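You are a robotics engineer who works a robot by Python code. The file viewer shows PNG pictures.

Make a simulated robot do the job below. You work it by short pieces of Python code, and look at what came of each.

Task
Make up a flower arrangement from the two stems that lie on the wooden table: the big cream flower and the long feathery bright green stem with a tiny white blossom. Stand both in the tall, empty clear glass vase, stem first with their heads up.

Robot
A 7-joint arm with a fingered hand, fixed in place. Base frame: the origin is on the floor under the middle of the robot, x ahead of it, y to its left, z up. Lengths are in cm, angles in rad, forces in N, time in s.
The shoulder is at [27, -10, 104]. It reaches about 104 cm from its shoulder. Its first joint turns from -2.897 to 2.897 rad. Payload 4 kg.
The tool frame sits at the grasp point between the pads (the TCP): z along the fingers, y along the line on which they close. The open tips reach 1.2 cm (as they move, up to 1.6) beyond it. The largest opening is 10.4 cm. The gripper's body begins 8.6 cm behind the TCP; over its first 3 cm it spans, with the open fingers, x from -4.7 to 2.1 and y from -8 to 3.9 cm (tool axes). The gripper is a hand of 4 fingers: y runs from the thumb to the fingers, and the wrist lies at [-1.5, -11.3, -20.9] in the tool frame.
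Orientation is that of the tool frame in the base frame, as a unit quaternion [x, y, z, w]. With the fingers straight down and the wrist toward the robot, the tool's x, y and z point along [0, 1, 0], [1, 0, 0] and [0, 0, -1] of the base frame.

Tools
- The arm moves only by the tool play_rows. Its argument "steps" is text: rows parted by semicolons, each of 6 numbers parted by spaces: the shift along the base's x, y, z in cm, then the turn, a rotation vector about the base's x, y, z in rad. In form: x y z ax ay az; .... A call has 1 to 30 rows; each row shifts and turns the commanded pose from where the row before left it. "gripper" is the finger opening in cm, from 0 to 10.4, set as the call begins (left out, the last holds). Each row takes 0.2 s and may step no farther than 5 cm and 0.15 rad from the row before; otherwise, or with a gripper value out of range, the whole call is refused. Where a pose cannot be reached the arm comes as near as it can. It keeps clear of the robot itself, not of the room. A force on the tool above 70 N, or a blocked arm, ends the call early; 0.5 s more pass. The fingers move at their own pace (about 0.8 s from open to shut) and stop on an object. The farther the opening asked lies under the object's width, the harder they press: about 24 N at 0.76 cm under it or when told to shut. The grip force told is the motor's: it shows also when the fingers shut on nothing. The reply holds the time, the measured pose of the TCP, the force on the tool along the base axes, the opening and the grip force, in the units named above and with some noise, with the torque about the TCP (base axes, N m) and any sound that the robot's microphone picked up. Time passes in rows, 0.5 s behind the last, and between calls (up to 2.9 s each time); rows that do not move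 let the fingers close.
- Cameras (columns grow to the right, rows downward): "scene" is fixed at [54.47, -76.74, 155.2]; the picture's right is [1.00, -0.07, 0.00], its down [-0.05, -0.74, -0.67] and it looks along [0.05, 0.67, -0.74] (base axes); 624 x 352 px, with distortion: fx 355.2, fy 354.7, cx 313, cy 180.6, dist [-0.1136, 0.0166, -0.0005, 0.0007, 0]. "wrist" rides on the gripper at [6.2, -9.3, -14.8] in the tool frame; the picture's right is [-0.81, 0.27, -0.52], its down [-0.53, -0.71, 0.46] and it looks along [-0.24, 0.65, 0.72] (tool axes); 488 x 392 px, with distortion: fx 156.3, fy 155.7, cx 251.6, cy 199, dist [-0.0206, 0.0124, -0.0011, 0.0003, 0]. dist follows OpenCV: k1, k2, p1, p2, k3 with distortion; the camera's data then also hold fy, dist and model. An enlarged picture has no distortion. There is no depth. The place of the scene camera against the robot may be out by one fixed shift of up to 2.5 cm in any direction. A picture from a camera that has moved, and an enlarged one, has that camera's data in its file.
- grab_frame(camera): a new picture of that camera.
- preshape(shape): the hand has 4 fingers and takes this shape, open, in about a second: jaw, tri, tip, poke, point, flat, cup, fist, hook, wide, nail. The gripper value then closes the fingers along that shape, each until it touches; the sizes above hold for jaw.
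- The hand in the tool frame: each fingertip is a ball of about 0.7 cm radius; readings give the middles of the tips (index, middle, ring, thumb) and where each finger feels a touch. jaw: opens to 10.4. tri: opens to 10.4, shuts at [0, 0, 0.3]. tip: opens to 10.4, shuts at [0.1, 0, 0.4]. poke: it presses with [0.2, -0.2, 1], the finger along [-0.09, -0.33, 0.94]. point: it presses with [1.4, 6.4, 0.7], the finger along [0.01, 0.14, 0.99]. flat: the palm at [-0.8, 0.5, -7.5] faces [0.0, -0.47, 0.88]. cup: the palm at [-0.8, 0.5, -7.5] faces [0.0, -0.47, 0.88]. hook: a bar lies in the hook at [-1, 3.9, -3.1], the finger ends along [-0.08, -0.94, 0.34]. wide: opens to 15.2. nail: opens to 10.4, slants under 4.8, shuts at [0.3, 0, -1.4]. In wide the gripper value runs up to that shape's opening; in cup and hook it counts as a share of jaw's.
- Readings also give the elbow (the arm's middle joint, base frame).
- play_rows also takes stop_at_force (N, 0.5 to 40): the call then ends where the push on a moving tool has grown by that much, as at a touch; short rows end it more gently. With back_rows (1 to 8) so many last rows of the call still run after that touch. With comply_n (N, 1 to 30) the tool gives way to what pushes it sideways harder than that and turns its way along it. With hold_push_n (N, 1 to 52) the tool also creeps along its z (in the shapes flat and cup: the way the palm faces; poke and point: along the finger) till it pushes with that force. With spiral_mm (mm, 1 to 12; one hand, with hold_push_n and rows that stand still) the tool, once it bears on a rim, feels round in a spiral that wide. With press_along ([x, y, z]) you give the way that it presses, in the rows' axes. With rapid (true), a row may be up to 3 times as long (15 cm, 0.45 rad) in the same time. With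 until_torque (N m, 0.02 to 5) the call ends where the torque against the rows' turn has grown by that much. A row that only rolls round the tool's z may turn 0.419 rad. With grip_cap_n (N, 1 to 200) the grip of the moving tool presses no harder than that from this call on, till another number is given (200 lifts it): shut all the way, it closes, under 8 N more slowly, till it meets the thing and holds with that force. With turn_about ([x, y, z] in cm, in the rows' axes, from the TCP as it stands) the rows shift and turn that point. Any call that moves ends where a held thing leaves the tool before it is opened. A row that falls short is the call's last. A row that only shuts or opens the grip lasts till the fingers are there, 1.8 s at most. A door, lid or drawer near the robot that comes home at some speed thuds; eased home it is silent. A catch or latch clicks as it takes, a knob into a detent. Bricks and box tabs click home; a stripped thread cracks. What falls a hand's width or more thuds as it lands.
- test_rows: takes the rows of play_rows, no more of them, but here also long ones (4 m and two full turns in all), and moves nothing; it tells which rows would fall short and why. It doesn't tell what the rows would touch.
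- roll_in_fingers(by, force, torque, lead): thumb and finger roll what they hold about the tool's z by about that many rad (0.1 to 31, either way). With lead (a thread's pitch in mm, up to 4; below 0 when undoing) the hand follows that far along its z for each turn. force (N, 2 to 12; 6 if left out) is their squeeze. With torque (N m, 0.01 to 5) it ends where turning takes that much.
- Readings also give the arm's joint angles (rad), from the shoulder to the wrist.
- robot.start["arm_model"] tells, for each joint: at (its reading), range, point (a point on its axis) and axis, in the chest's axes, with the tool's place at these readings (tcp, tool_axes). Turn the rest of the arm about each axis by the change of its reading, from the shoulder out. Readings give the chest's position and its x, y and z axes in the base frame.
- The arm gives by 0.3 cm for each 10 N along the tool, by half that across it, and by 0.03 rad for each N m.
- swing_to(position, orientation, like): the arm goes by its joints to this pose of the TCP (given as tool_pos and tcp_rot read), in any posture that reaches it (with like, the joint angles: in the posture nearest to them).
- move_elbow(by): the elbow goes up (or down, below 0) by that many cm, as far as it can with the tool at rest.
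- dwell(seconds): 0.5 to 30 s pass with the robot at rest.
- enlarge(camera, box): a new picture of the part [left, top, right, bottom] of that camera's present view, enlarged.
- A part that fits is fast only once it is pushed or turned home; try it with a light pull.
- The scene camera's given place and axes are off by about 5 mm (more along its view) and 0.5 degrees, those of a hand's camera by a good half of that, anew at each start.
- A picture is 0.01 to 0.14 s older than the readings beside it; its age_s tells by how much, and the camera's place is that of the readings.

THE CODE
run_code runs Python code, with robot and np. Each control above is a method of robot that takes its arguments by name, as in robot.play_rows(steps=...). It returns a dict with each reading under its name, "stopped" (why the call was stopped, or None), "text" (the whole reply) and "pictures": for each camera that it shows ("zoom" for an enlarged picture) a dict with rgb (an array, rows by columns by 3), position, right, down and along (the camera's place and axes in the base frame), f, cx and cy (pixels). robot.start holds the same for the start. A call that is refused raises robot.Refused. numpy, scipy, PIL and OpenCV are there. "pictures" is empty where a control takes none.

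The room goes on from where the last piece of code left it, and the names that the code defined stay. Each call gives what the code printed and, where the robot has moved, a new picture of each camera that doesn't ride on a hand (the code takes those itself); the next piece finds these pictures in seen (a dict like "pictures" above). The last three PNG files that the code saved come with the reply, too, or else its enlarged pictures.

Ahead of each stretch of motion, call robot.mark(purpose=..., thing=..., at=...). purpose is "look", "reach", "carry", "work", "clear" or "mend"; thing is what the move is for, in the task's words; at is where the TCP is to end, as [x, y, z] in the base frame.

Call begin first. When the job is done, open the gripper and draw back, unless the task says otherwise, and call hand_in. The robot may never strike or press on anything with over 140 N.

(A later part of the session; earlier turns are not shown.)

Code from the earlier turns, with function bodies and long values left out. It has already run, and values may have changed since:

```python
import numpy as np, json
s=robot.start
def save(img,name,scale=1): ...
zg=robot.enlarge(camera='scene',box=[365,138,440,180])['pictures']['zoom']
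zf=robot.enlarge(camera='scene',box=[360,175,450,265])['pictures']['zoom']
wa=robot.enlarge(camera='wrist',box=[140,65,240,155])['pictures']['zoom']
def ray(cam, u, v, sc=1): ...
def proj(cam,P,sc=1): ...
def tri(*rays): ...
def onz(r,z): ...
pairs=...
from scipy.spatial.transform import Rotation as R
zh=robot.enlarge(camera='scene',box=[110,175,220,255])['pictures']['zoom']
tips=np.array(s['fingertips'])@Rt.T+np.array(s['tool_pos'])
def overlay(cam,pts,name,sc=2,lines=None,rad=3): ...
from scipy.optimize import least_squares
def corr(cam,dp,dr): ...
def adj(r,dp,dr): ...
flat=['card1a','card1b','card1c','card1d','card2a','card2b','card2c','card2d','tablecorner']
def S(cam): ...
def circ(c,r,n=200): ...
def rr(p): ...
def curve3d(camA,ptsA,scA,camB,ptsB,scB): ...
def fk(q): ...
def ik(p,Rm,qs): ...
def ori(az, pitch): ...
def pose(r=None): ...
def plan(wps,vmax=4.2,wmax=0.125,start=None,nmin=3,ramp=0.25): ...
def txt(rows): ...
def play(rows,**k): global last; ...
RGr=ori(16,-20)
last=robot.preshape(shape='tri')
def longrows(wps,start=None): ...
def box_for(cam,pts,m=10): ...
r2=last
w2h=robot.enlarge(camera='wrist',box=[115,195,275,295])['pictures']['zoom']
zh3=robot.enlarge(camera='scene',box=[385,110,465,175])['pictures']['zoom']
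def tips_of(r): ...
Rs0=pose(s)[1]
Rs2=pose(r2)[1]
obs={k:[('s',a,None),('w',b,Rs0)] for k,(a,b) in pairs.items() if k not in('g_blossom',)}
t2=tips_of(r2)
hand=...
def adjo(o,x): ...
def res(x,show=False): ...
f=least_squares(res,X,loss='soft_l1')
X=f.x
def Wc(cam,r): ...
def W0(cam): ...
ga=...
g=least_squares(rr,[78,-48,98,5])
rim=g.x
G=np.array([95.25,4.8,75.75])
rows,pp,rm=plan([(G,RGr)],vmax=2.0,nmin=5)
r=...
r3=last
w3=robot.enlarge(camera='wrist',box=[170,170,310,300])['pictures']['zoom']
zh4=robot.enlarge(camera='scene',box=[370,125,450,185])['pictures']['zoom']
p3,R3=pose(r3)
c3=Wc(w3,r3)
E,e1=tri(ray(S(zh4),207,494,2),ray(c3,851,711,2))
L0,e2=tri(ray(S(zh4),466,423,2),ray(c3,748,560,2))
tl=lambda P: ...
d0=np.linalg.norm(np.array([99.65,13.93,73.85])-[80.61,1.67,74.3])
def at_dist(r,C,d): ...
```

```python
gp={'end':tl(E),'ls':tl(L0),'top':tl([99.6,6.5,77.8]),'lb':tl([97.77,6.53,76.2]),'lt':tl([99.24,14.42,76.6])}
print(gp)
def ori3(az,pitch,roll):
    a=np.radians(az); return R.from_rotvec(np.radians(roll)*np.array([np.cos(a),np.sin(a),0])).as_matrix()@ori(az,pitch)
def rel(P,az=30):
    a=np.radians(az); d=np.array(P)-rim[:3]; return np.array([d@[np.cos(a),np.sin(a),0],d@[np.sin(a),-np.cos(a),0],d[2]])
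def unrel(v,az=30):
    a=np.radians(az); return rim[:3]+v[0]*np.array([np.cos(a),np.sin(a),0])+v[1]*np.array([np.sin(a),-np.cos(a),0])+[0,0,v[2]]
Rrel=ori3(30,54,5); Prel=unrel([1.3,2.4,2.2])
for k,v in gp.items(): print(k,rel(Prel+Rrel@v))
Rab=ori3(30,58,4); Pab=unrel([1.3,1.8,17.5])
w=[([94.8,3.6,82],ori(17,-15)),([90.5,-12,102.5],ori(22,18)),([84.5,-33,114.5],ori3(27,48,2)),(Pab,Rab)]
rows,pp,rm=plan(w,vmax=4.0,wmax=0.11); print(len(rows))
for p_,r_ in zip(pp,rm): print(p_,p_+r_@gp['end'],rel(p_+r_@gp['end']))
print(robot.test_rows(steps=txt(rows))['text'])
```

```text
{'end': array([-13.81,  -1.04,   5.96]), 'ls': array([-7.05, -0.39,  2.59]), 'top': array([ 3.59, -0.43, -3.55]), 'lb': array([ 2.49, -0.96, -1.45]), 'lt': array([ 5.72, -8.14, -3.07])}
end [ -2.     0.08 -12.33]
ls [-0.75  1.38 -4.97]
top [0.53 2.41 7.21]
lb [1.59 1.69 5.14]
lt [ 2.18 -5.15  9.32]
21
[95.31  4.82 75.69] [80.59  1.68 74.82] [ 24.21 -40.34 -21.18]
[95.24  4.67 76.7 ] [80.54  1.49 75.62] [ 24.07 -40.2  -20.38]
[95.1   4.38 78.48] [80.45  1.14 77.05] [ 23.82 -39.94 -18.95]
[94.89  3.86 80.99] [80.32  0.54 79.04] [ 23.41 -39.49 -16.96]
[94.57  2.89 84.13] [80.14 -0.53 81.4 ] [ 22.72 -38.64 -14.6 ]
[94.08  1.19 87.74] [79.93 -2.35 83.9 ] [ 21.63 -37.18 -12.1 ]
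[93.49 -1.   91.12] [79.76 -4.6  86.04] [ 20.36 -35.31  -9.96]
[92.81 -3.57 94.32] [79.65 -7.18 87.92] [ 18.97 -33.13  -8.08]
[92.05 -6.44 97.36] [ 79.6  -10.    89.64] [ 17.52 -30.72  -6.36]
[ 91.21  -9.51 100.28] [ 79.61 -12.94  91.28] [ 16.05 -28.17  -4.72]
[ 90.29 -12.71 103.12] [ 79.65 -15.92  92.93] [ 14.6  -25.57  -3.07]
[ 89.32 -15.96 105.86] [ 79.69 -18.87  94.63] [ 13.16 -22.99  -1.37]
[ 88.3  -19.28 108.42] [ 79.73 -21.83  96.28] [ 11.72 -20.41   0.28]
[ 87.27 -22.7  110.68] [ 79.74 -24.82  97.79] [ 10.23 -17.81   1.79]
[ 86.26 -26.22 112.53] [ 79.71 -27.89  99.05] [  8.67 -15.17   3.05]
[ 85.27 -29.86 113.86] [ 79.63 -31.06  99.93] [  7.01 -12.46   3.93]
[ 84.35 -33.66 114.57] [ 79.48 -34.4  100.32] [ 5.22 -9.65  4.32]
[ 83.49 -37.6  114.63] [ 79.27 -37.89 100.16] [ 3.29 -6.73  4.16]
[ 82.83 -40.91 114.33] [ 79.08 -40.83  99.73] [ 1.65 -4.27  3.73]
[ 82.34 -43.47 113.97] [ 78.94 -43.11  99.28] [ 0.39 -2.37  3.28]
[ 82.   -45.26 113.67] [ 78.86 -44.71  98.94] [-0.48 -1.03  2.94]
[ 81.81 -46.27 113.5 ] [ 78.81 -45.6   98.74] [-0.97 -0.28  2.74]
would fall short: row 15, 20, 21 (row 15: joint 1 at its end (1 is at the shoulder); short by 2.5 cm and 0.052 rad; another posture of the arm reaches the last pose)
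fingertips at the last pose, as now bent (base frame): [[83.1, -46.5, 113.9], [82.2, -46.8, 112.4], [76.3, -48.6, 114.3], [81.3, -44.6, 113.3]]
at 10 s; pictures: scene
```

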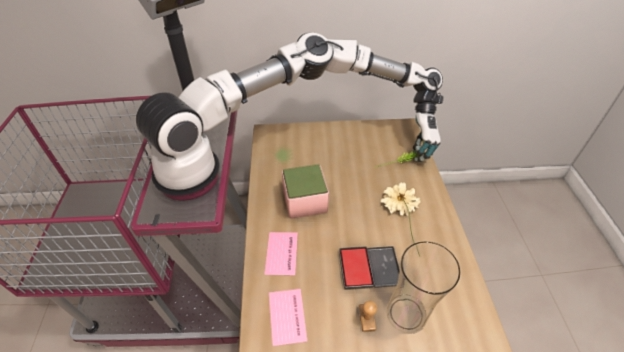

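```python
qn=np.array(last['joint angles'])
def selfmotion(p,Rm,q1s,seed):
    out=[];q=seed.copy()
    for a in q1s:
        def f(x):
            qq=np.r_[a,x];A,B,_=fk(qq);return np.r_[A-p,30*R.from_matrix(B@Rm.T).as_rotvec()]
        r=least_squares(f,q[1:]);q=np.r_[a,r.x];out.append((q.copy(),np.linalg.norm(r.fun),fk(q)[2][3]))
    return out
q=qn.copy()
for p_,r_ in zip(pp,rm):
    q,e=ik(p_,r_,q);print(q,round(e,2),fk(q)[2][3])
for a,e,el in selfmotion(Pab,Rab,[2.86,2.6,2.3,2.0,1.6,1.2,0.8],q): print(a,round(e,2),el)
for az in (0,15,30,45,60):
  for mid in (0,1):
    Rab_=ori3(az,58,4); Pab_=unrel([1.3,1.8,17.5],az)
    m=[([90.5,-12,102.5],ori(17+(az-17)*.35,18)),([84.5,-33,114.5],ori3(17+(az-17)*.8,48,2))] if mid==0 else [([92,-12,102.5],ori(17+(az-17)*.35,10)),([88,-33,114.5],ori3(17+(az-17)*.8,40,2))]
    rows_,_,_=plan([([94.8,3.6,82],ori(17,-15))]+m+[(Pab_,Rab_),],vmax=4.0,wmax=0.11)
    ex=longrows([(unrel([1.3,2.4,2.2],az),ori3(az,54,5))],start=(Pab_,Rab_))
    print(az,mid,len(rows_),robot.test_rows(steps=txt(np.r_[rows_,ex]))['text'].split('\n')[0])
```

```text
[ 2.44 -1.47  2.13  0.84  0.37  1.4   1.33] 0.0 [ 61.44  14.83 106.31]
[ 2.42 -1.44  2.12  0.88  0.37  1.38  1.32] 0.0 [ 61.01  15.31 107.31]
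[ 2.4  -1.4   2.11  0.95  0.37  1.34  1.31] 0.0 [ 60.26  16.02 109.01]
[ 2.37 -1.35  2.1   1.03  0.36  1.29  1.29] 0.0 [ 59.2   16.8  111.34]
[ 2.33 -1.28  2.07  1.14  0.36  1.22  1.26] 0.0 [ 57.73  17.54 114.3 ]
[ 2.28 -1.2   2.04  1.28  0.36  1.11  1.22] 0.0 [ 55.84  18.03 117.86]
[ 2.24 -1.11  2.    1.41  0.37  0.99  1.19] 0.0 [ 53.92  18.   121.33]
[ 2.21 -1.02  1.97  1.54  0.38  0.86  1.15] 0.0 [ 52.05  17.39 124.78]
[ 2.19 -0.93  1.94  1.65  0.39  0.72  1.1 ] 0.0 [ 50.26  16.08 128.25]
[ 2.19 -0.82  1.92  1.76  0.4   0.59  1.05] 0.0 [ 48.52  13.96 131.79]
[ 2.2  -0.71  1.91  1.85  0.41  0.46  0.99] 0.0 [ 46.73  10.93 135.35]
[ 2.23 -0.58  1.92  1.92  0.41  0.34  0.92] 0.0 [ 44.75   6.97 138.75]
[ 2.29 -0.44  1.97  1.97  0.41  0.24  0.85] 0.0 [ 42.54   2.2  141.69]
[ 2.42 -0.3   2.08  2.01  0.42  0.15  0.77] 0.0 [ 40.13  -3.14 143.9 ]
[ 2.76 -0.18  2.39  2.03  0.51  0.09  0.59] 0.02 [ 37.68  -8.66 145.18]
[ 2.86 -0.17  2.38  2.03  1.4   0.17 -0.33] 0.06 [ 37.31  -9.91 145.3 ]
[ 2.86 -0.21  2.24  2.02  1.64  0.36 -0.56] 0.01 [ 38.79  -9.89 144.9 ]
[ 2.86 -0.32  2.06  2.    1.73  0.6  -0.61] 0.0 [ 42.59  -9.2  143.59]
[ 2.86 -0.51  1.86  1.97  1.82  0.89 -0.58] 0.01 [ 48.89  -7.71 140.41]
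[ 2.86 -0.84  1.58  1.95  1.99  1.27 -0.47] 0.7 [ 58.47  -5.13 132.19]
[ 2.86 -0.84  1.57  1.97  2.01  1.26 -0.47] 2.37 [ 58.51  -5.12 132.14]
[ 2.86 -0.84  1.57  1.98  2.02  1.25 -0.48] 3.32 [ 58.47  -5.13 132.19]
[ 2.86 -0.84  1.57  1.98  2.02  1.25 -0.48] 3.37 [ 58.4   -5.08 132.25]
[ 2.6  -0.54  1.57  2.09  1.89  0.85 -0.56] 8.94 [ 47.8   -2.13 140.27]
[ 2.3   0.11  1.57  2.14  1.62  0.3  -0.72] 11.48 [ 26.88 -16.07 146.15]
[ 2.    0.76  1.57  2.04  1.68 -0.16 -1.19] 6.16 [ 18.36 -38.35 134.61]
[ 1.6   1.62  2.14  1.9   1.23 -1.14 -1.41] 0.0 [ 29.07 -52.55 103.89]
[ 1.2   1.98  2.68  1.9   0.91 -1.65 -1.69] 0.0 [ 43.2  -46.96  90.43]
[ 0.8   2.06  3.17  1.9   0.58 -1.93 -2.  ] 0.0 [ 54.25 -38.31  87.65]
0 0 21 every row is in reach
0 1 21 would fall short: row 18 (row 18: joint 1 at its end (1 is at the shoulder); short by 0.9 cm and 0.017 rad; another posture of the arm reaches the last pose)
15 0 21 would fall short: row 16, 22 (row 16: joint 1 at its end (1 is at the shoulder); short by 1.6 cm and 0.035 rad; another posture of the arm reaches the last pose)
15 1 21 would fall short: row 22 (row 22: joint 1 at its end (1 is at the shoulder); short by 11.5 cm and 0.052 rad; another posture of the arm reaches the last pose)
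30 0 21 would fall short: row 19, 20, 21, 22 (row 19: joint 1 at its end (1 is at the shoulder); short by 0.8 cm and 0.017 rad; another posture of the arm reaches the last pose)
30 1 21 would fall short: row 19, 20, 21, 22 (row 19: joint 1 at its end (1 is at the shoulder); short by 1.0 cm and 0.017 rad; another posture of the arm reaches the last pose)
45 0 20 would fall short: row 13, 17, 18, 19, 20, 21 (row 13: joint 1 at its end (1 is at the shoulder); short by 0.7 cm and 0.017 rad; another posture of the arm reaches the last pose)
45 1 21 would fall short: row 18, 19, 20, 21, 22 (row 18: joint 1 at its end (1 is at the shoulder); short by 2.3 cm and 0.052 rad; another posture of the arm reaches the last pose)
60 0 20 would fall short: row 13, 16, 17, 18, 19, 20, 21 (row 13: joint 1, 3 at its end (1 is at the shoulder); short by 4.4 cm and 0.105 rad; another posture of the arm reaches the last pose)
60 1 20 would fall short: row 16, 17, 18, 19, 20, 21 (row 16: joint 1 at its end (1 is at the shoulder); short by 1.4 cm and 0.035 rad; another posture of the arm reaches the last pose)
at 10 s; pictures: scene
```

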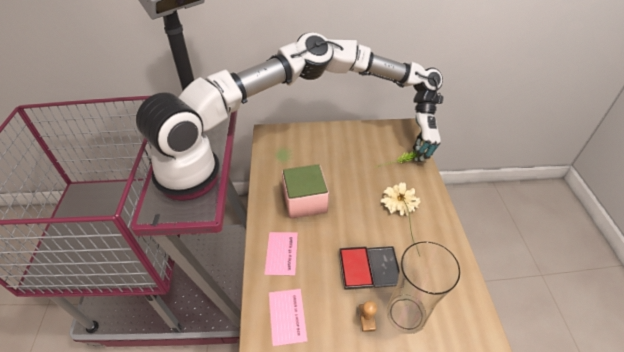

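```python
for az in (0,-15,-30):
    for P_,R_ in((unrel([1.3,1.8,17.5],az),ori3(az,58,4)),(unrel([1.3,2.4,2.2],az),ori3(az,54,5)),(unrel([-1.5,0,3],az),ori3(az,75,0))):
        q=qn.copy()
        rows_,pp_,rm_=plan([([90.5,-12,102.5],ori(17+(az-17)*.35,18)),(P_,R_)])
        for p_,r_ in zip(pp_,rm_): q,e=ik(p_,r_,q)
        print(az,P_,q,round(e,2),fk(q)[2][3])
        for a,e,el in selfmotion(P_,R_,[2.86,2.7,2.5],q): print('    ',a,round(e,2),el)
for az in (20,35):
  for mx,my,mz,mp in [(84,-14,106,20),(80,-14,106,20),(78,-18,110,30),(82,-20,112,35),(76,-20,108,20),(84,-20,116,35),(80,-12,110,40)]:
    Rab_=ori3(az,58,4); Pab_=unrel([1.3,1.8,17.5],az)
    rows_,_,_=plan([([94.3,3.4,82],ori(17,-15)),([mx,my,mz],ori(17+(az-17)*.45,mp)),(Pab_,Rab_),],vmax=4.0,wmax=0.11)
    ex=longrows([(unrel([1.3,2.4,2.2],az),ori3(az,54,5)),(unrel([-1.5,0,3],50),ori3(50,75,0))],start=(Pab_,Rab_))
    print(az,(mx,my,mz,mp),len(rows_),robot.test_rows(steps=txt(np.r_[rows_,ex]))['text'].split('\n')[0][:150])
```

```text
0 [ 81.09 -47.16 113.5 ] [ 2.86 -0.39  2.03  2.04 -0.86 -0.33  2.37] 0.0 [ 44.97  -8.58 142.54]
     [ 2.86 -0.39  2.02  2.04 -0.86 -0.33  2.37] 0.0 [ 45.03  -8.53 142.51]
     [ 2.7  -0.7   1.65  2.04 -1.07 -0.63  2.81] 0.0 [ 53.63  -1.8  136.14]
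     [ 2.5  -0.61  1.57  2.12 -1.07 -0.45  2.78] 4.59 [ 48.75   1.3  138.77]
0 [ 81.09 -47.76  98.2 ] [ 2.86 -0.94  1.87  2.13 -0.71 -0.78  2.57] 0.0 [ 61.63  -4.05 127.96]
     [ 2.86 -0.95  1.86  2.13 -0.71 -0.78  2.58] 0.0 [ 61.75  -3.94 127.74]
     [ 2.7  -1.31  1.57  2.18 -0.77 -0.95  2.98] 3.13 [ 65.63   3.85 115.12]
     [ 2.5  -1.23  1.57  2.26 -0.79 -0.72  2.99] 9.34 [ 61.39  10.73 118.  ]
0 [ 78.29 -45.36  99.  ] [ 2.86 -1.04  1.95  2.33 -0.16 -1.18  2.4 ] 0.0 [ 63.83  -3.31 124.18]
     [ 2.86 -1.05  1.94  2.33 -0.16 -1.18  2.4 ] 0.0 [ 63.91  -3.2  123.99]
     [ 2.7  -1.63  1.57  2.35 -0.19 -1.23  3.1 ] 1.4 [ 66.91   4.46 101.46]
     [ 2.5  -1.69  1.57  2.41 -0.2  -1.    3.19] 7.04 [63.07 11.98 99.06]
-15 [ 80.58 -47.43 113.5 ] [ 2.74 -0.4   2.02  2.04  0.49 -0.12  1.22] 0.0 [ 44.94  -6.38 142.41]
     [ 2.86 -0.33  2.18  2.04  0.91 -0.18  0.76] 0.0 [ 43.05  -8.76 143.39]
     [ 2.7  -0.44  1.94  2.04  0.08 -0.11  1.66] 0.0 [ 46.04  -5.11 141.74]
     [ 2.5  -0.73  1.57  2.08 -1.2  -0.29  3.14] 2.24 [ 52.05   3.76 135.51]
-15 [ 80.42 -48.01  98.2 ] [ 2.86 -0.75  2.08  2.13 -0.25 -0.37  2.17] 0.01 [ 57.13  -5.   133.6 ]
     [ 2.86 -0.76  2.07  2.13 -0.26 -0.37  2.18] 0.0 [ 57.19  -4.92 133.52]
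     [ 2.7  -1.2   1.66  2.13 -0.83 -0.66  3.08] 0.0 [ 64.44   3.31 119.13]
     [ 2.5  -1.3   1.57  2.22 -0.92 -0.57  3.3 ] 6.47 [ 62.01  11.2  115.53]
-15 [ 78.34 -44.97  99.  ] [ 2.86 -0.8   2.2   2.33  0.29 -0.89  1.94] 0.0 [ 58.74  -4.25 131.72]
     [ 2.86 -0.81  2.2   2.33  0.29 -0.89  1.95] 0.0 [ 58.78  -4.17 131.65]
     [ 2.7  -1.04  1.95  2.33  0.13 -0.83  2.32] 0.0 [ 62.21   2.55 124.28]
     [ 2.5  -1.64  1.57  2.35 -0.29 -0.77  3.26] 2.62 [ 63.21  12.09 100.99]
-30 [ 80.01 -47.57 113.5 ] [ 2.53 -0.76  1.66  1.98  0.64  0.13  1.46] 0.0 [ 53.33   3.58 134.52]
     [ 2.86 -0.35  2.29  1.98  1.71 -0.44  0.15] 0.0 [ 44.02  -8.2  142.96]
     [ 2.7  -0.44  2.06  1.98  1.83 -0.32  0.09] 0.0 [ 46.17  -4.83 141.63]
     [ 2.5  -0.85  1.57  2.    4.18 -0.2  -2.03] 0.77 [ 54.75   5.78 132.11]
-30 [ 79.71 -48.09  98.2 ] [ 2.77 -0.8   2.06  2.08  0.67 -0.15  1.49] 0.0 [ 57.68  -1.87 132.3 ]
     [ 2.86 -0.7   2.2   2.08  1.04 -0.24  1.06] 0.0 [ 55.8   -5.02 134.9 ]
     [ 2.7  -0.92  1.92  2.08 -0.41 -0.12  2.65] 0.0 [ 59.74   1.33 128.67]
     [ 2.5  -1.34  1.57  2.15 -1.29 -0.43  3.82] 4.31 [ 62.36  11.46 113.87]
-30 [ 78.49 -44.61  99.  ] [ 2.62 -0.98  2.03  2.25  0.71 -0.55  1.87] 0.0 [ 60.19   4.81 126.08]
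     [ 2.86 -0.74  2.37  2.25  0.88 -0.8   1.5 ] 0.0 [ 57.07  -4.19 133.51]
     [ 2.7  -0.87  2.15  2.25  0.8  -0.65  1.7 ] 0.0 [ 59.05   1.47 129.5 ]
     [ 2.5  -1.32  1.76  2.25  0.11 -0.38  2.69] 0.0 [ 62.33  11.53 113.82]
20 (84, -14, 106, 20) 20 would fall short: row 16, 20, 21, 22 (row 16: joint 1 at its end (1 is at the shoulder); short by 4.0 cm and 0.07 rad; another posture of the arm reac
20 (80, -14, 106, 20) 21 would fall short: row 16, 21, 22, 23 (row 16: joint 1 at its end (1 is at the shoulder); short by 0.7 cm and 0.017 rad; another posture of the arm rea
20 (78, -18, 110, 30) 22 every row is in reach
20 (82, -20, 112, 35) 21 would fall short: row 16, 21, 22, 23 (row 16: joint 1 at its end (1 is at the shoulder); short by 1.5 cm and 0.017 rad; another posture of the arm rea
20 (76, -20, 108, 20) 22 every row is in reach
20 (84, -20, 116, 35) 23 would fall short: row 23, 24, 25 (row 23: joint 1 at its end (1 is at the shoulder); short by 0.8 cm and 0.017 rad; another posture of the arm reaches
20 (80, -12, 110, 40) 24 every row is in reach
35 (84, -14, 106, 20) 20 would fall short: row 15, 18, 19, 20, 21, 22 (row 15: joint 1 at its end (1 is at the shoulder); short by 3.6 cm and 0.07 rad; another posture of the 
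35 (80, -14, 106, 20) 21 every row is in reach
35 (78, -18, 110, 30) 22 every row is in reach
35 (82, -20, 112, 35) 21 would fall short: row 19, 20, 21, 22, 23 (row 19: joint 1 at its end (1 is at the shoulder); short by 1.6 cm and 0.017 rad; another posture of the arm
35 (76, -20, 108, 20) 21 every row is in reach
35 (84, -20, 116, 35) 23 would fall short: row 21, 22, 23, 24, 25 (row 21: joint 1 at its end (1 is at the shoulder); short by 1.9 cm and 0.035 rad; another posture of the arm
35 (80, -12, 110, 40) 24 every row is in reach
at 10 s; pictures: scene
```

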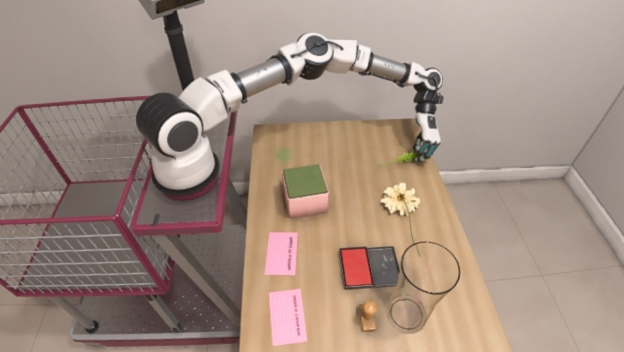

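```python
az=30
Rab=ori3(az,58,4); Pab=unrel([1.3,1.8,17.5],az)
w=[([93.6,3.0,82.5],ori(17,-14)),([77,-19,109],ori(23,25)),(Pab,Rab)]
rows,pp,rm=plan(w,vmax=3.8,wmax=0.11); print(len(rows))
ends=np.array([p_+r_@gp['end'] for p_,r_ in zip(pp,rm)])
for p_,e_ in zip(pp,ends): print(p_,e_,round(np.linalg.norm(e_[:2]-rim[:2]),1))
ex=longrows([(unrel([1.3,2.4,2.2],az),ori3(az,54,5)),(unrel([-1.5,0,3],50),ori3(50,75,0))],start=(Pab,Rab))
t=robot.test_rows(steps=txt(np.r_[rows,ex]))['text']; print(t)
rad=np.linalg.norm(ends[:,:2]-rim[:2],axis=1)
ok=t.startswith('every row') and ends[rad<10,2].min()>98 and ends[:,2].min()>74.6
print(ok)
if ok:
    robot.mark(purpose='carry',thing='the feathery bright green stem',at=list(Prel))
    r4=play(rows)
    w4=robot.grab_frame(camera='wrist')['pictures']['wrist']; save(w4['rgb'],'w4.png',2)
    s4=robot.enlarge(camera='scene',box=[330,130,540,345])['pictures']['zoom']
    p4,R4=pose(r4)
    overlay(S(s4),[p4+R4@v for v in gp.values()],'s4.png',lines=[circ(rim[:3],rim[3])])
    w4z=robot.enlarge(camera='wrist',box=[150,140,370,330])['pictures']['zoom']
    overlay(Wc(w4z,r4),[p4+R4@v for v in gp.values()],'w4z.png',lines=[circ(rim[:3],rim[3])])
```

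```text
23
[95.31  4.82 75.69] [80.59  1.68 74.82] 47.0
[95.12  4.61 76.57] [80.42  1.44 75.5 ] 46.8
[94.79  4.23 78.08] [80.13  1.01 76.67] 46.4
[94.27  3.66 80.23] [79.68  0.39 78.32] 45.7
[93.44  2.85 82.98] [78.96 -0.51 80.42] 44.9
[92.12  1.66 86.27] [77.83 -1.78 82.89] 43.6
[90.39  0.16 89.67] [76.37 -3.35 85.38] 42.1
[88.44 -1.57 92.92] [74.76 -5.15 87.7 ] 40.5
[86.37 -3.53 95.99] [73.09 -7.14 89.83] 38.8
[84.27 -5.71 98.86] [71.47 -9.33 91.76] 37.0
[ 82.25  -8.12 101.51] [ 70.   -11.7   93.47] 35.1
[ 80.39 -10.74 103.9 ] [ 68.77 -14.23  94.96] 33.0
[ 78.81 -13.58 106.03] [ 67.87 -16.93  96.21] 30.8
[ 77.6  -16.63 107.86] [ 67.41 -19.77  97.2 ] 28.4
[ 76.85 -19.89 109.37] [ 67.46 -22.75  97.93] 25.8
[ 76.62 -23.34 110.56] [ 68.06 -25.85  98.4 ] 22.8
[ 76.82 -26.95 111.47] [ 69.14 -29.04  98.67] 19.5
[ 77.4  -30.71 112.16] [ 70.63 -32.32  98.78] 15.9
[ 78.28 -34.58 112.66] [ 72.44 -35.65  98.8 ] 12.2
[ 79.29 -38.27 113.  ] [ 74.34 -38.8   98.76] 8.5
[ 80.21 -41.3  113.21] [ 76.   -41.39  98.74] 5.5
[ 80.96 -43.65 113.36] [ 77.32 -43.38  98.73] 3.2
[ 81.5  -45.31 113.45] [ 78.27 -44.79  98.73] 1.6
[ 81.81 -46.27 113.5 ] [ 78.81 -45.6   98.74] 1.0
every row is in reach
fingertips at the last pose, as now bent (base frame): [[80.0, -46.5, 99.7], [79.6, -46.7, 98.0], [74.5, -50.5, 98.0], [77.9, -45.1, 98.8]]
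True
time: 12.7
tool_pos: [85.54, -4.43, 97.38]
tcp_rot: [0.985, 0.173, 0.026, -0.003]
contact_force: [-0.2, 0.5, 1.1]
torque: [0.05, 0.01, 0.0]
gripper_width: 0.02
grasp_force: 9.6
shape: tri
fingertips: [[0.87, 0.2, 0.36], [-0.91, 0.08, 0.19], [-2.51, -0.67, -5.81], [0.04, -0.39, 0.22]]
joint angles: [2.028, -0.89, 1.862, 1.803, 0.328, 0.763, 1.127]
elbow: [44.97, 18.62, 129.72]
joints allow a turn about the tool's z of: [2.269, -0.873]
chest position: [27.28, 0.02, 103.88]
chest axes: [[1.0, -0.0003, -0.0017], [0.0003, 1.0, 0.0], [0.0017, 0.0, 1.0]]
stopped in row 10: the held thing left the tool; the commanded pose is now the measured one
at 13 s; pictures: scene, w4.png, s4.png, w4z.png
```

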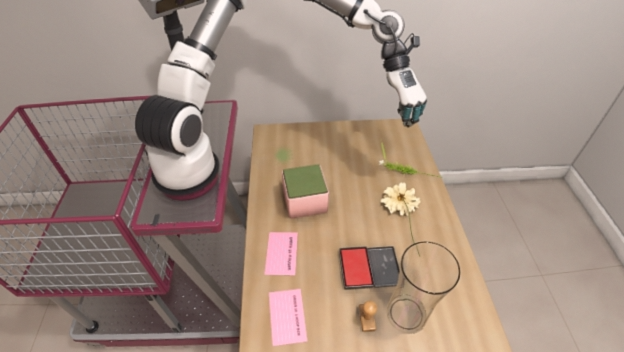

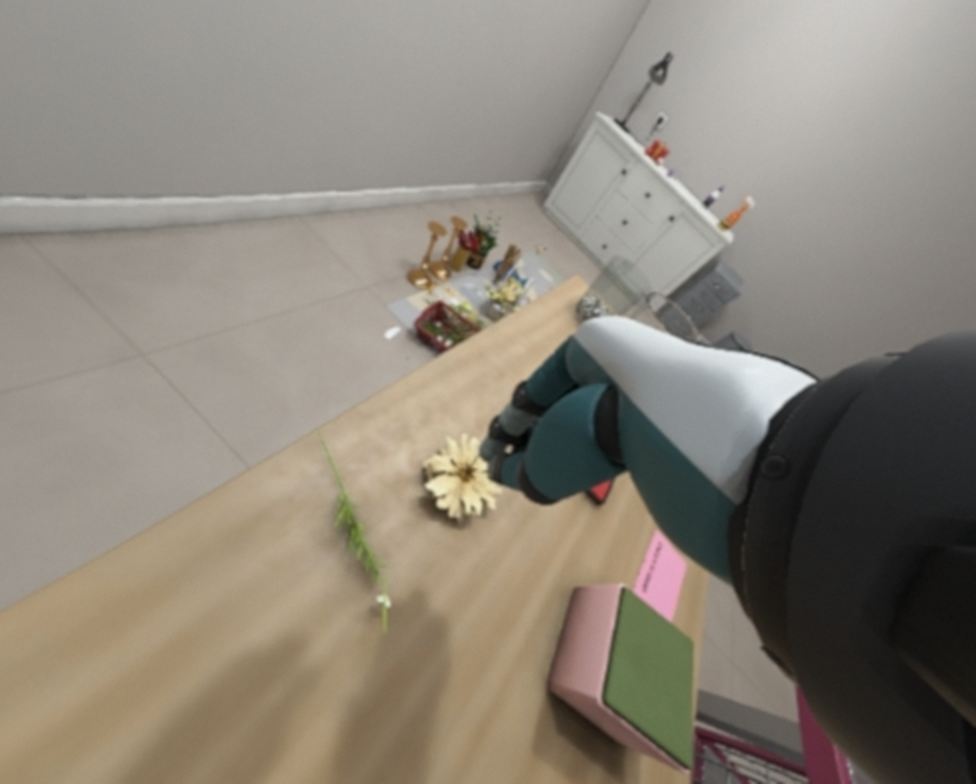

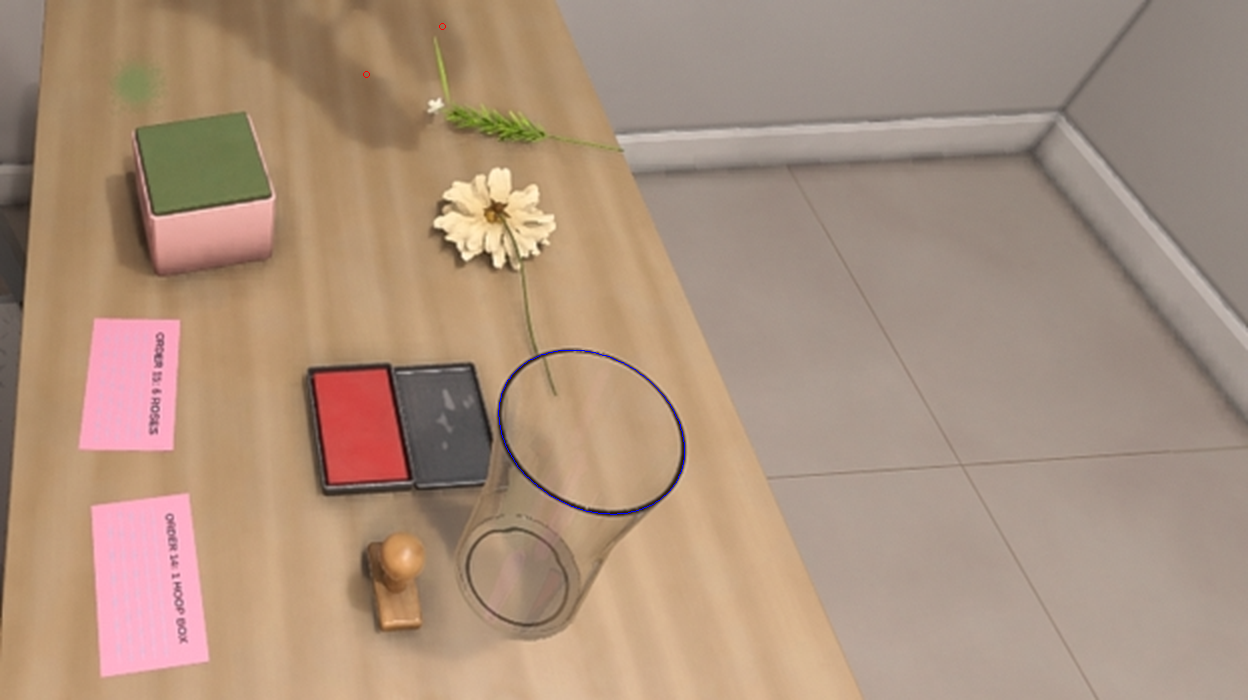

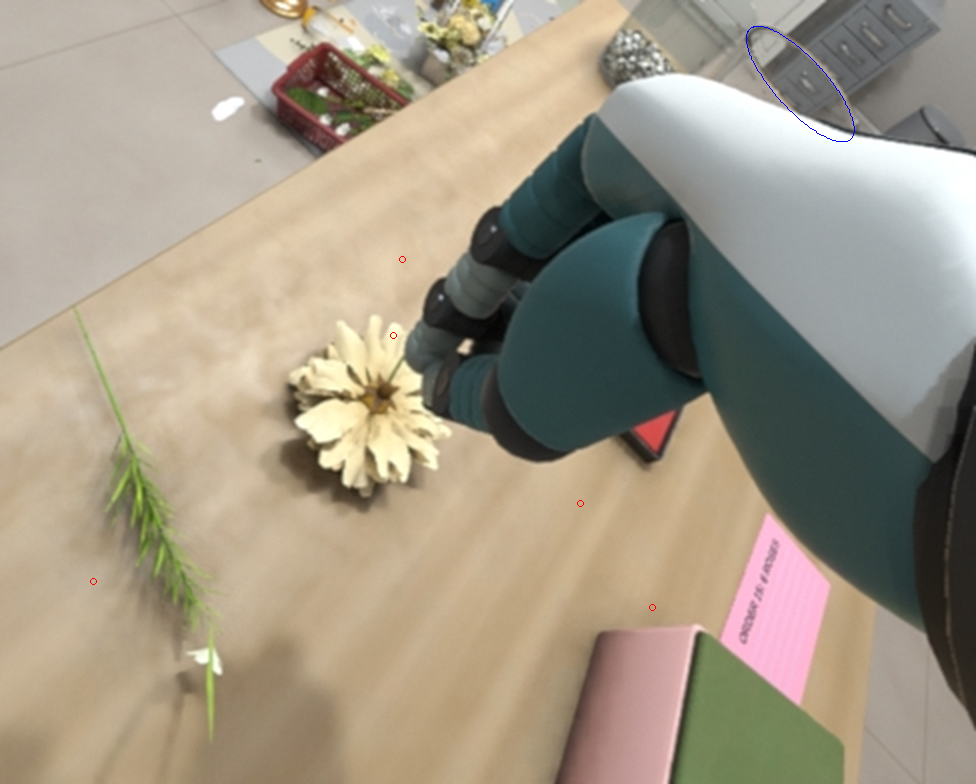

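```python
sg=robot.enlarge(camera='scene',box=[368,138,448,186])['pictures']['zoom']; save(sg['rgb'],'sg.png',2)
wg=robot.enlarge(camera='wrist',box=[140,210,220,322])['pictures']['zoom']; save(wg['rgb'],'wg.png',3)
wf=robot.enlarge(camera='wrist',box=[200,205,265,270])['pictures']['zoom']; save(wf['rgb'],'wf.png',2)
print(Wc(wg,r4)['position'])
```

```text
[ 87.61   6.14 112.5 ]
at 13 s; pictures: sg.png, wg.png, wf.png
```

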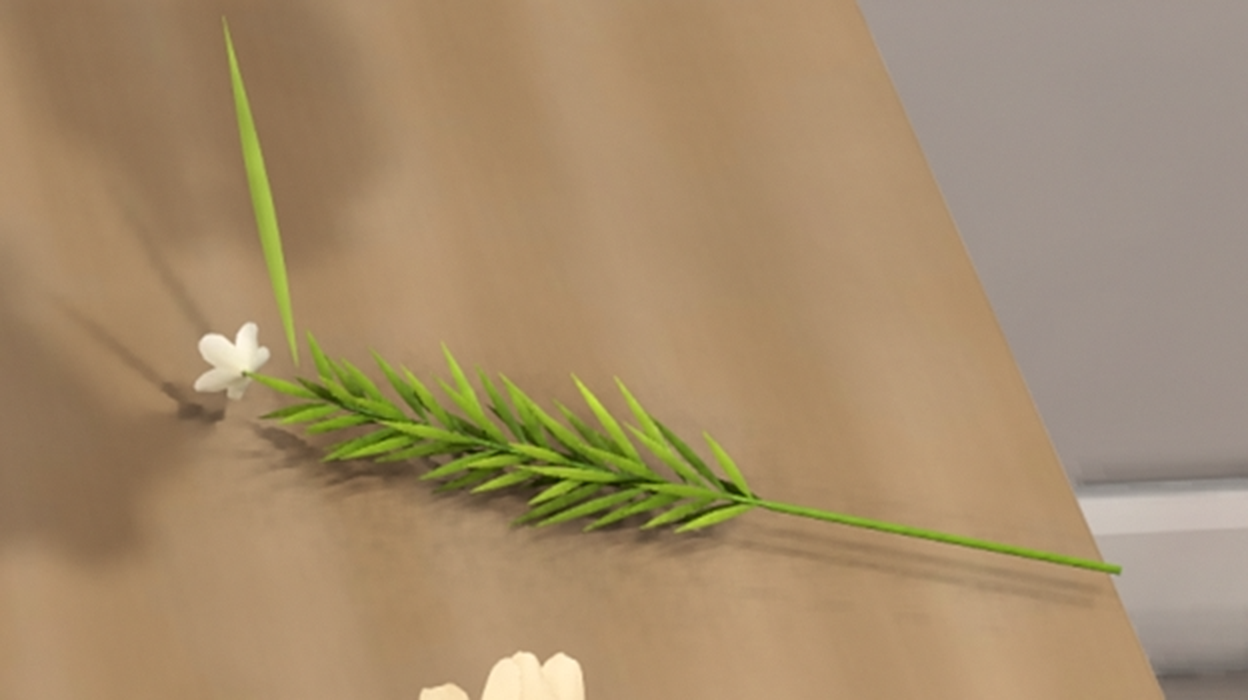

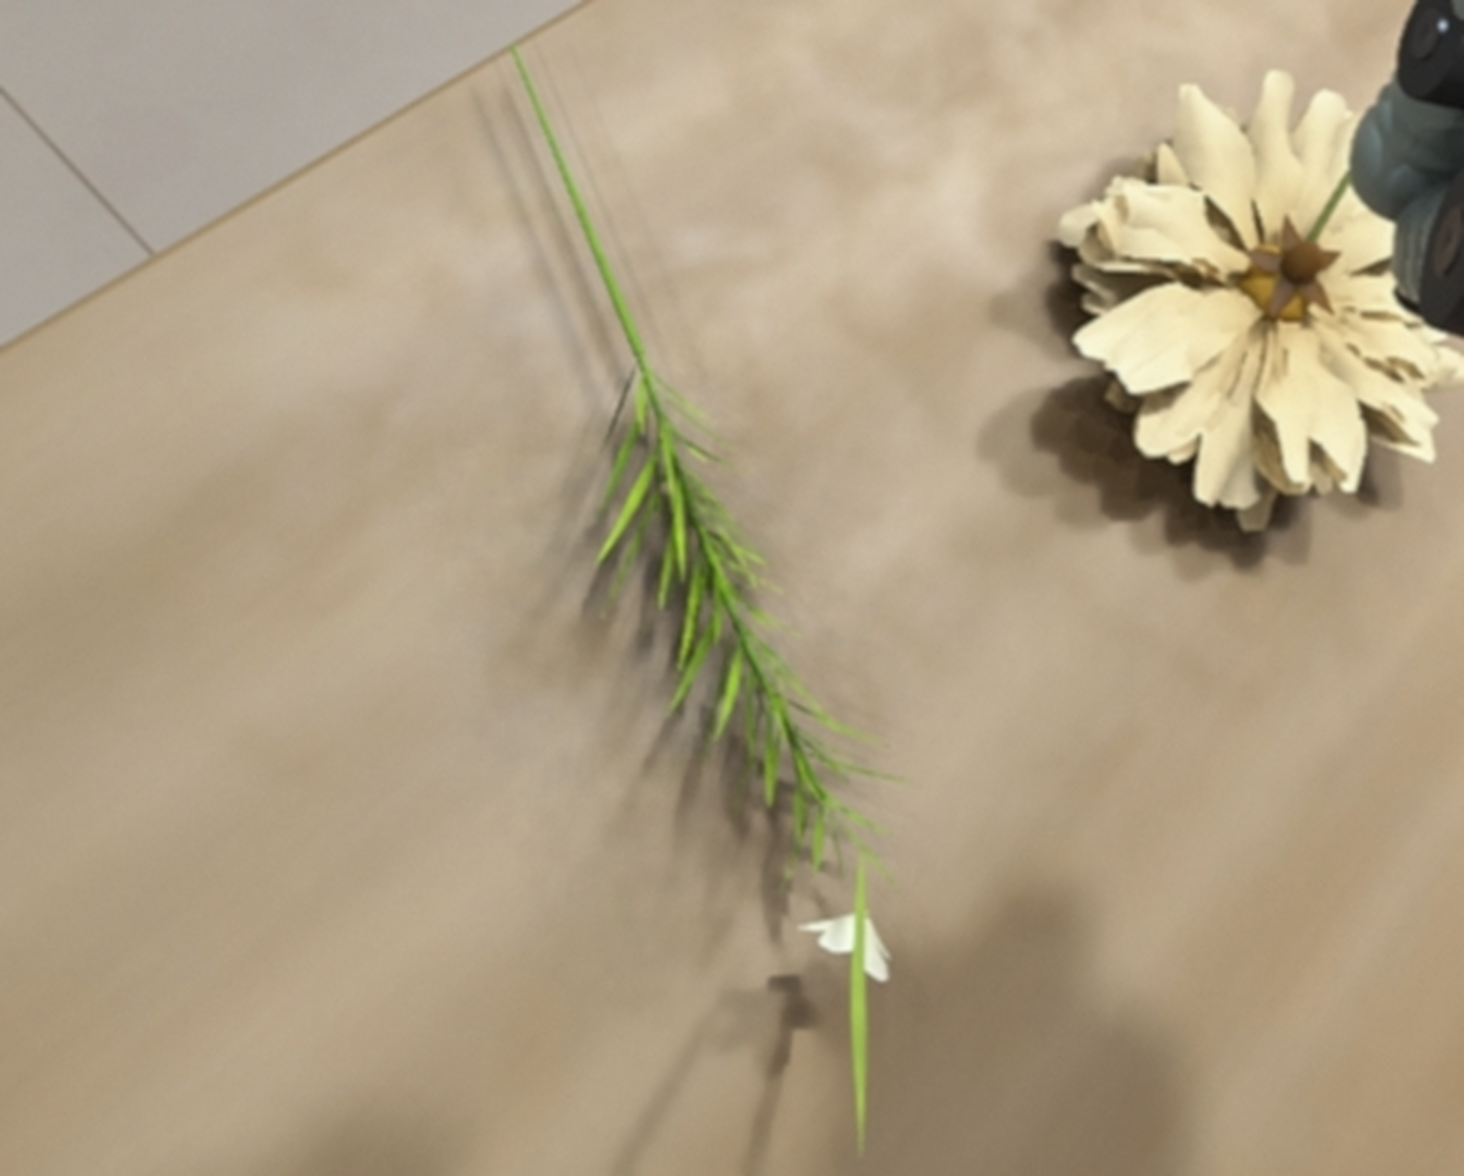

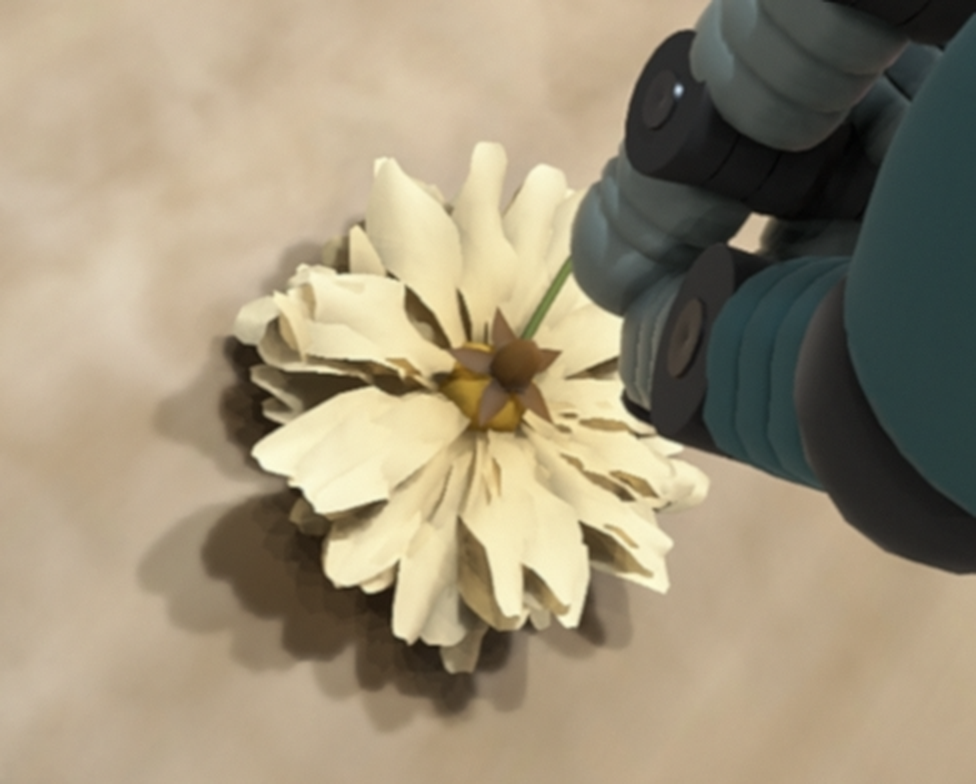

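```python
cS=S(sg); cW=Wc(wg,r4)
pts={'end':((1121,570),(513,46)),'ls':((757,501),(641,358)),'lt':((224,15),(862,1160)),'lb':((297,368),(862,852)),
'la':((573,374),(682,580)),'lbb':((615,377),(597,566)),'lc':((706,432),(641,437)),'ld':((443,342),(715,742)),'le':((307,331),(818,872)),'lf':((500,373),(680,668)),'lg':((372,350),(770,808))}
N={}
for k,(a,b) in pts.items():
    N[k],e=tri(ray(cS,*a,2),ray(cW,*b,3)); print(k,N[k],np.linalg.norm(e[0])*2)
ax=curve3d(cS,[(1000,548),(880,525),(757,501),(650,480),(560,462),(480,440),(400,420),(330,398),(247,375)],2,cW,[(513,46),(641,358),(675,460),(705,540),(745,640),(785,715),(820,795),(850,850),(890,920)],3)
print(ax)
c=Wc(wf,r4)
print('knob',tri(ray(S(zf),592,158,2),ray(c,516,362,2),ray(W0(wa),559,446,2)))
print('yellow',tri(ray(S(zf),578,180,2),ray(c,484,388,2),ray(W0(wa),549,463,2)))
fs=curve3d(S(zf),[(598,178),(615,210),(633,250),(648,300),(657,360),(665,430),(678,490),(705,550),(735,630)],2,W0(wa),[(562,456),(590,475),(620,495),(652,520),(685,557),(715,595),(750,633),(790,672),(835,707)],2)
print(fs); print(curve3d(S(zf),[(603,187),(615,210),(625,230)],2,c,[(520,347),(545,305),(572,260),(600,215)],2))
```

```text
end [100.69  -4.54  75.35] 0.08292018259069815
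ls [93.48 -2.19 75.53] 0.0807670195520669
lt [81.76  4.33 84.32] 0.18131490502631947
lb [83.71  0.94 77.12] 0.20699627200477927
la [89.56  0.16 77.3 ] 0.16421698787423167
lbb [90.85  0.86 76.44] 0.13108327983237394
lc [92.25 -1.08 76.6 ] 0.25735215890575835
ld [87.02  1.45 77.19] 0.20630789589026988
le [84.07  1.68 77.48] 0.1345616697243868
lf [88.36  1.02 76.56] 0.05782010744114172
lg [85.48  1.49 77.02] 0.2299885940653252
[[98.3  -3.77 75.38]
 [95.95 -3.   75.46]
 [93.44 -2.18 75.51]
 [91.33 -1.37 75.47]
 [89.49 -0.73 75.5 ]
 [87.84 -0.16 75.7 ]
 [86.12  0.29 75.98]
 [84.64  0.77 76.27]
 [82.84  1.2  76.66]]
knob (array([ 85.24, -13.22,  78.  ]), [array([-0.07,  0.02, -0.01]), array([ 0.03,  0.03, -0.02]), array([ 0.04, -0.05,  0.03])])
yellow (array([ 85.18, -13.03,  76.69]), [array([0.1 , 0.08, 0.1 ]), array([-0.05,  0.  ,  0.  ]), array([-0.05, -0.08, -0.1 ])])
[[ 85.54 -13.7   77.38]
 [ 85.86 -15.13  77.23]
 [ 86.11 -16.91  77.11]
 [ 86.23 -18.92  76.76]
 [ 86.12 -21.12  76.14]
 [ 85.88 -23.66  75.5 ]
 [ 85.91 -25.79  74.97]
 [ 86.5  -27.75  74.17]
 [ 86.94 -30.5   73.65]]
[[ 85.49 -14.42  77.74]
 [ 85.69 -15.47  77.68]
 [ 85.85 -16.36  77.6 ]]
at 13 s; pictures: none, as the robot has not moved
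```

```python
d=N['end']-N['ls']; d/=np.linalg.norm(d); azg=np.degrees(np.arctan2(d[1],d[0])); print(azg,d)
G2=N['ls']+1.65*d+[0,0,0.33]; RG2=ori(azg,np.degrees(np.arcsin(d[2]))); print(G2)
wp=[(G2+[-0.8,-0.1,6],ori(azg+6,0)),(G2,RG2)]
rows,pp,rm=plan(wp,vmax=3.2,wmax=0.11); print(len(rows)); print(pp)
print(robot.test_rows(steps=txt(rows))['text'])
q=np.array(last['joint angles'])
for p_,r_ in zip(pp,rm): q,e=ik(p_,r_,q)
print(q); qg=q
for az in (30,45,60,75,90):
    Rv=ori(az,-90)
    w=[(G2+[-0.5,-1,7],ori(azg+2,-5)),([89,-24,99],ori(azg+(az-azg)*.5,-45)),(rim[:3]+[0,0,10],Rv)]
    rw,p2,r2_=plan(w,start=(G2,RG2),vmax=4.5,wmax=0.13)
    ex=longrows([(rim[:3]+[0,0,3],Rv)],start=(rim[:3]+[0,0,10],Rv))
    t=robot.test_rows(steps=txt(np.r_[longrows(wp),rw,ex]))['text'].split('\n')[0]
    q=qg.copy()
    for p_,r_ in zip(p2,r2_): q,e=ik(p_,r_,q)
    print(az,len(rw),t[:170],q,round(e,2),fk(q)[2][[3,5]].ravel())
```

```text
-18.05218293051497 [ 0.95 -0.31 -0.02]
[95.05 -2.71 75.82]
9
[[85.54 -4.43 97.38]
 [86.29 -4.29 96.38]
 [87.91 -3.98 94.19]
 [89.79 -3.62 91.48]
 [91.49 -3.3  88.69]
 [92.92 -3.04 85.82]
 [93.99 -2.85 82.82]
 [94.64 -2.75 79.68]
 [94.94 -2.72 77.03]
 [95.05 -2.71 75.82]]
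every row is in reach
fingertips at the last pose, as now bent (base frame): [[95.8, -3.1, 75.4], [94.1, -2.5, 75.5], [93.0, -1.3, 81.6], [95.1, -2.3, 75.6]]
[ 2.45 -1.44  2.04  1.04  0.55  1.36  1.8 ]
30 19 every row is in reach [ 2.76 -1.28  1.89  1.37 -0.49  1.09  0.27] 0.0 [ 66.42   1.53 114.99  92.24 -25.07 107.51]
45 20 every row is in reach [ 2.62 -1.28  1.8   1.62 -0.56  0.71  0.36] 0.0 [ 64.31   7.07 115.17  86.56 -22.54 107.51]
60 22 every row is in reach [ 2.5  -1.38  1.65  1.84 -0.6   0.29  0.45] 0.0 [ 62.81  11.65 111.57  80.42 -21.56 107.51]
75 24 every row is in reach [ 2.46 -1.47  1.56  2.04  0.12 -0.17 -0.22] 0.0 [ 62.1   13.59 108.47  74.24 -22.21 107.51]
90 26 every row is in reach [ 2.48 -1.47  1.54  2.19 -0.05 -0.6  -0.07] 0.0 [ 62.54  12.91 108.53  68.44 -24.43 107.51]
at 13 s; pictures: scene
```

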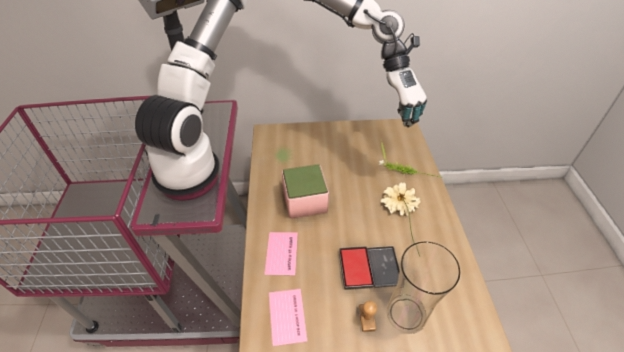

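```python
robot.mark(purpose='mend',thing='the feathery bright green stem',at=list(G2))
r5=play(rows,gripper=3.0)
p5,R5=pose(r5)
w5=robot.enlarge(camera='wrist',box=[130,130,320,300])['pictures']['zoom']
s5=robot.enlarge(camera='scene',box=[385,145,455,190])['pictures']['zoom']
line=[N['end'],N['ls']]
overlay(Wc(w5,r5),list(tips_of(r5))+line,'w5.png',sc=3)
overlay(S(s5),list(tips_of(r5))+line,'s5.png',sc=2)
print([(v-p5)@R5 for v in line]); print(proj(Wc(w5,r5),np.array(line),3),proj(S(s5),np.array(line),2))
```

```text
time: 15.0
tool_pos: [94.94, -2.58, 75.89]
tcp_rot: [0.987, -0.158, -0.012, -0.001]
contact_force: [0.5, -0.2, -0.1]
torque: [-0.02, 0.0, -0.02]
gripper_width: 3.05
grasp_force: 0.0
shape: tri
fingertips: [[0.94, 2.25, 0.38], [-0.91, 2.22, 0.42], [-2.54, -0.67, -5.68], [0.02, -2.28, 0.26]]
joint angles: [2.456, -1.415, 2.086, 1.058, 0.496, 1.342, 1.822]
elbow: [61.73, 14.04, 108.79]
joints allow a turn about the tool's z of: [0.698, -1.396]
chest position: [27.31, 0.03, 103.88]
chest axes: [[1.0, 0.0, -0.002], [0.0, 1.0, 0.0], [0.002, 0.0, 1.0]]
[array([6.08, 0.07, 0.4 ]), array([-1.5 ,  0.09,  0.4 ])]
[[606.77 516.88]
 [985.83 742.47]] [[964.18 499.7 ]
 [580.55 425.81]]
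at 15 s; pictures: scene, w5.png, s5.png
```

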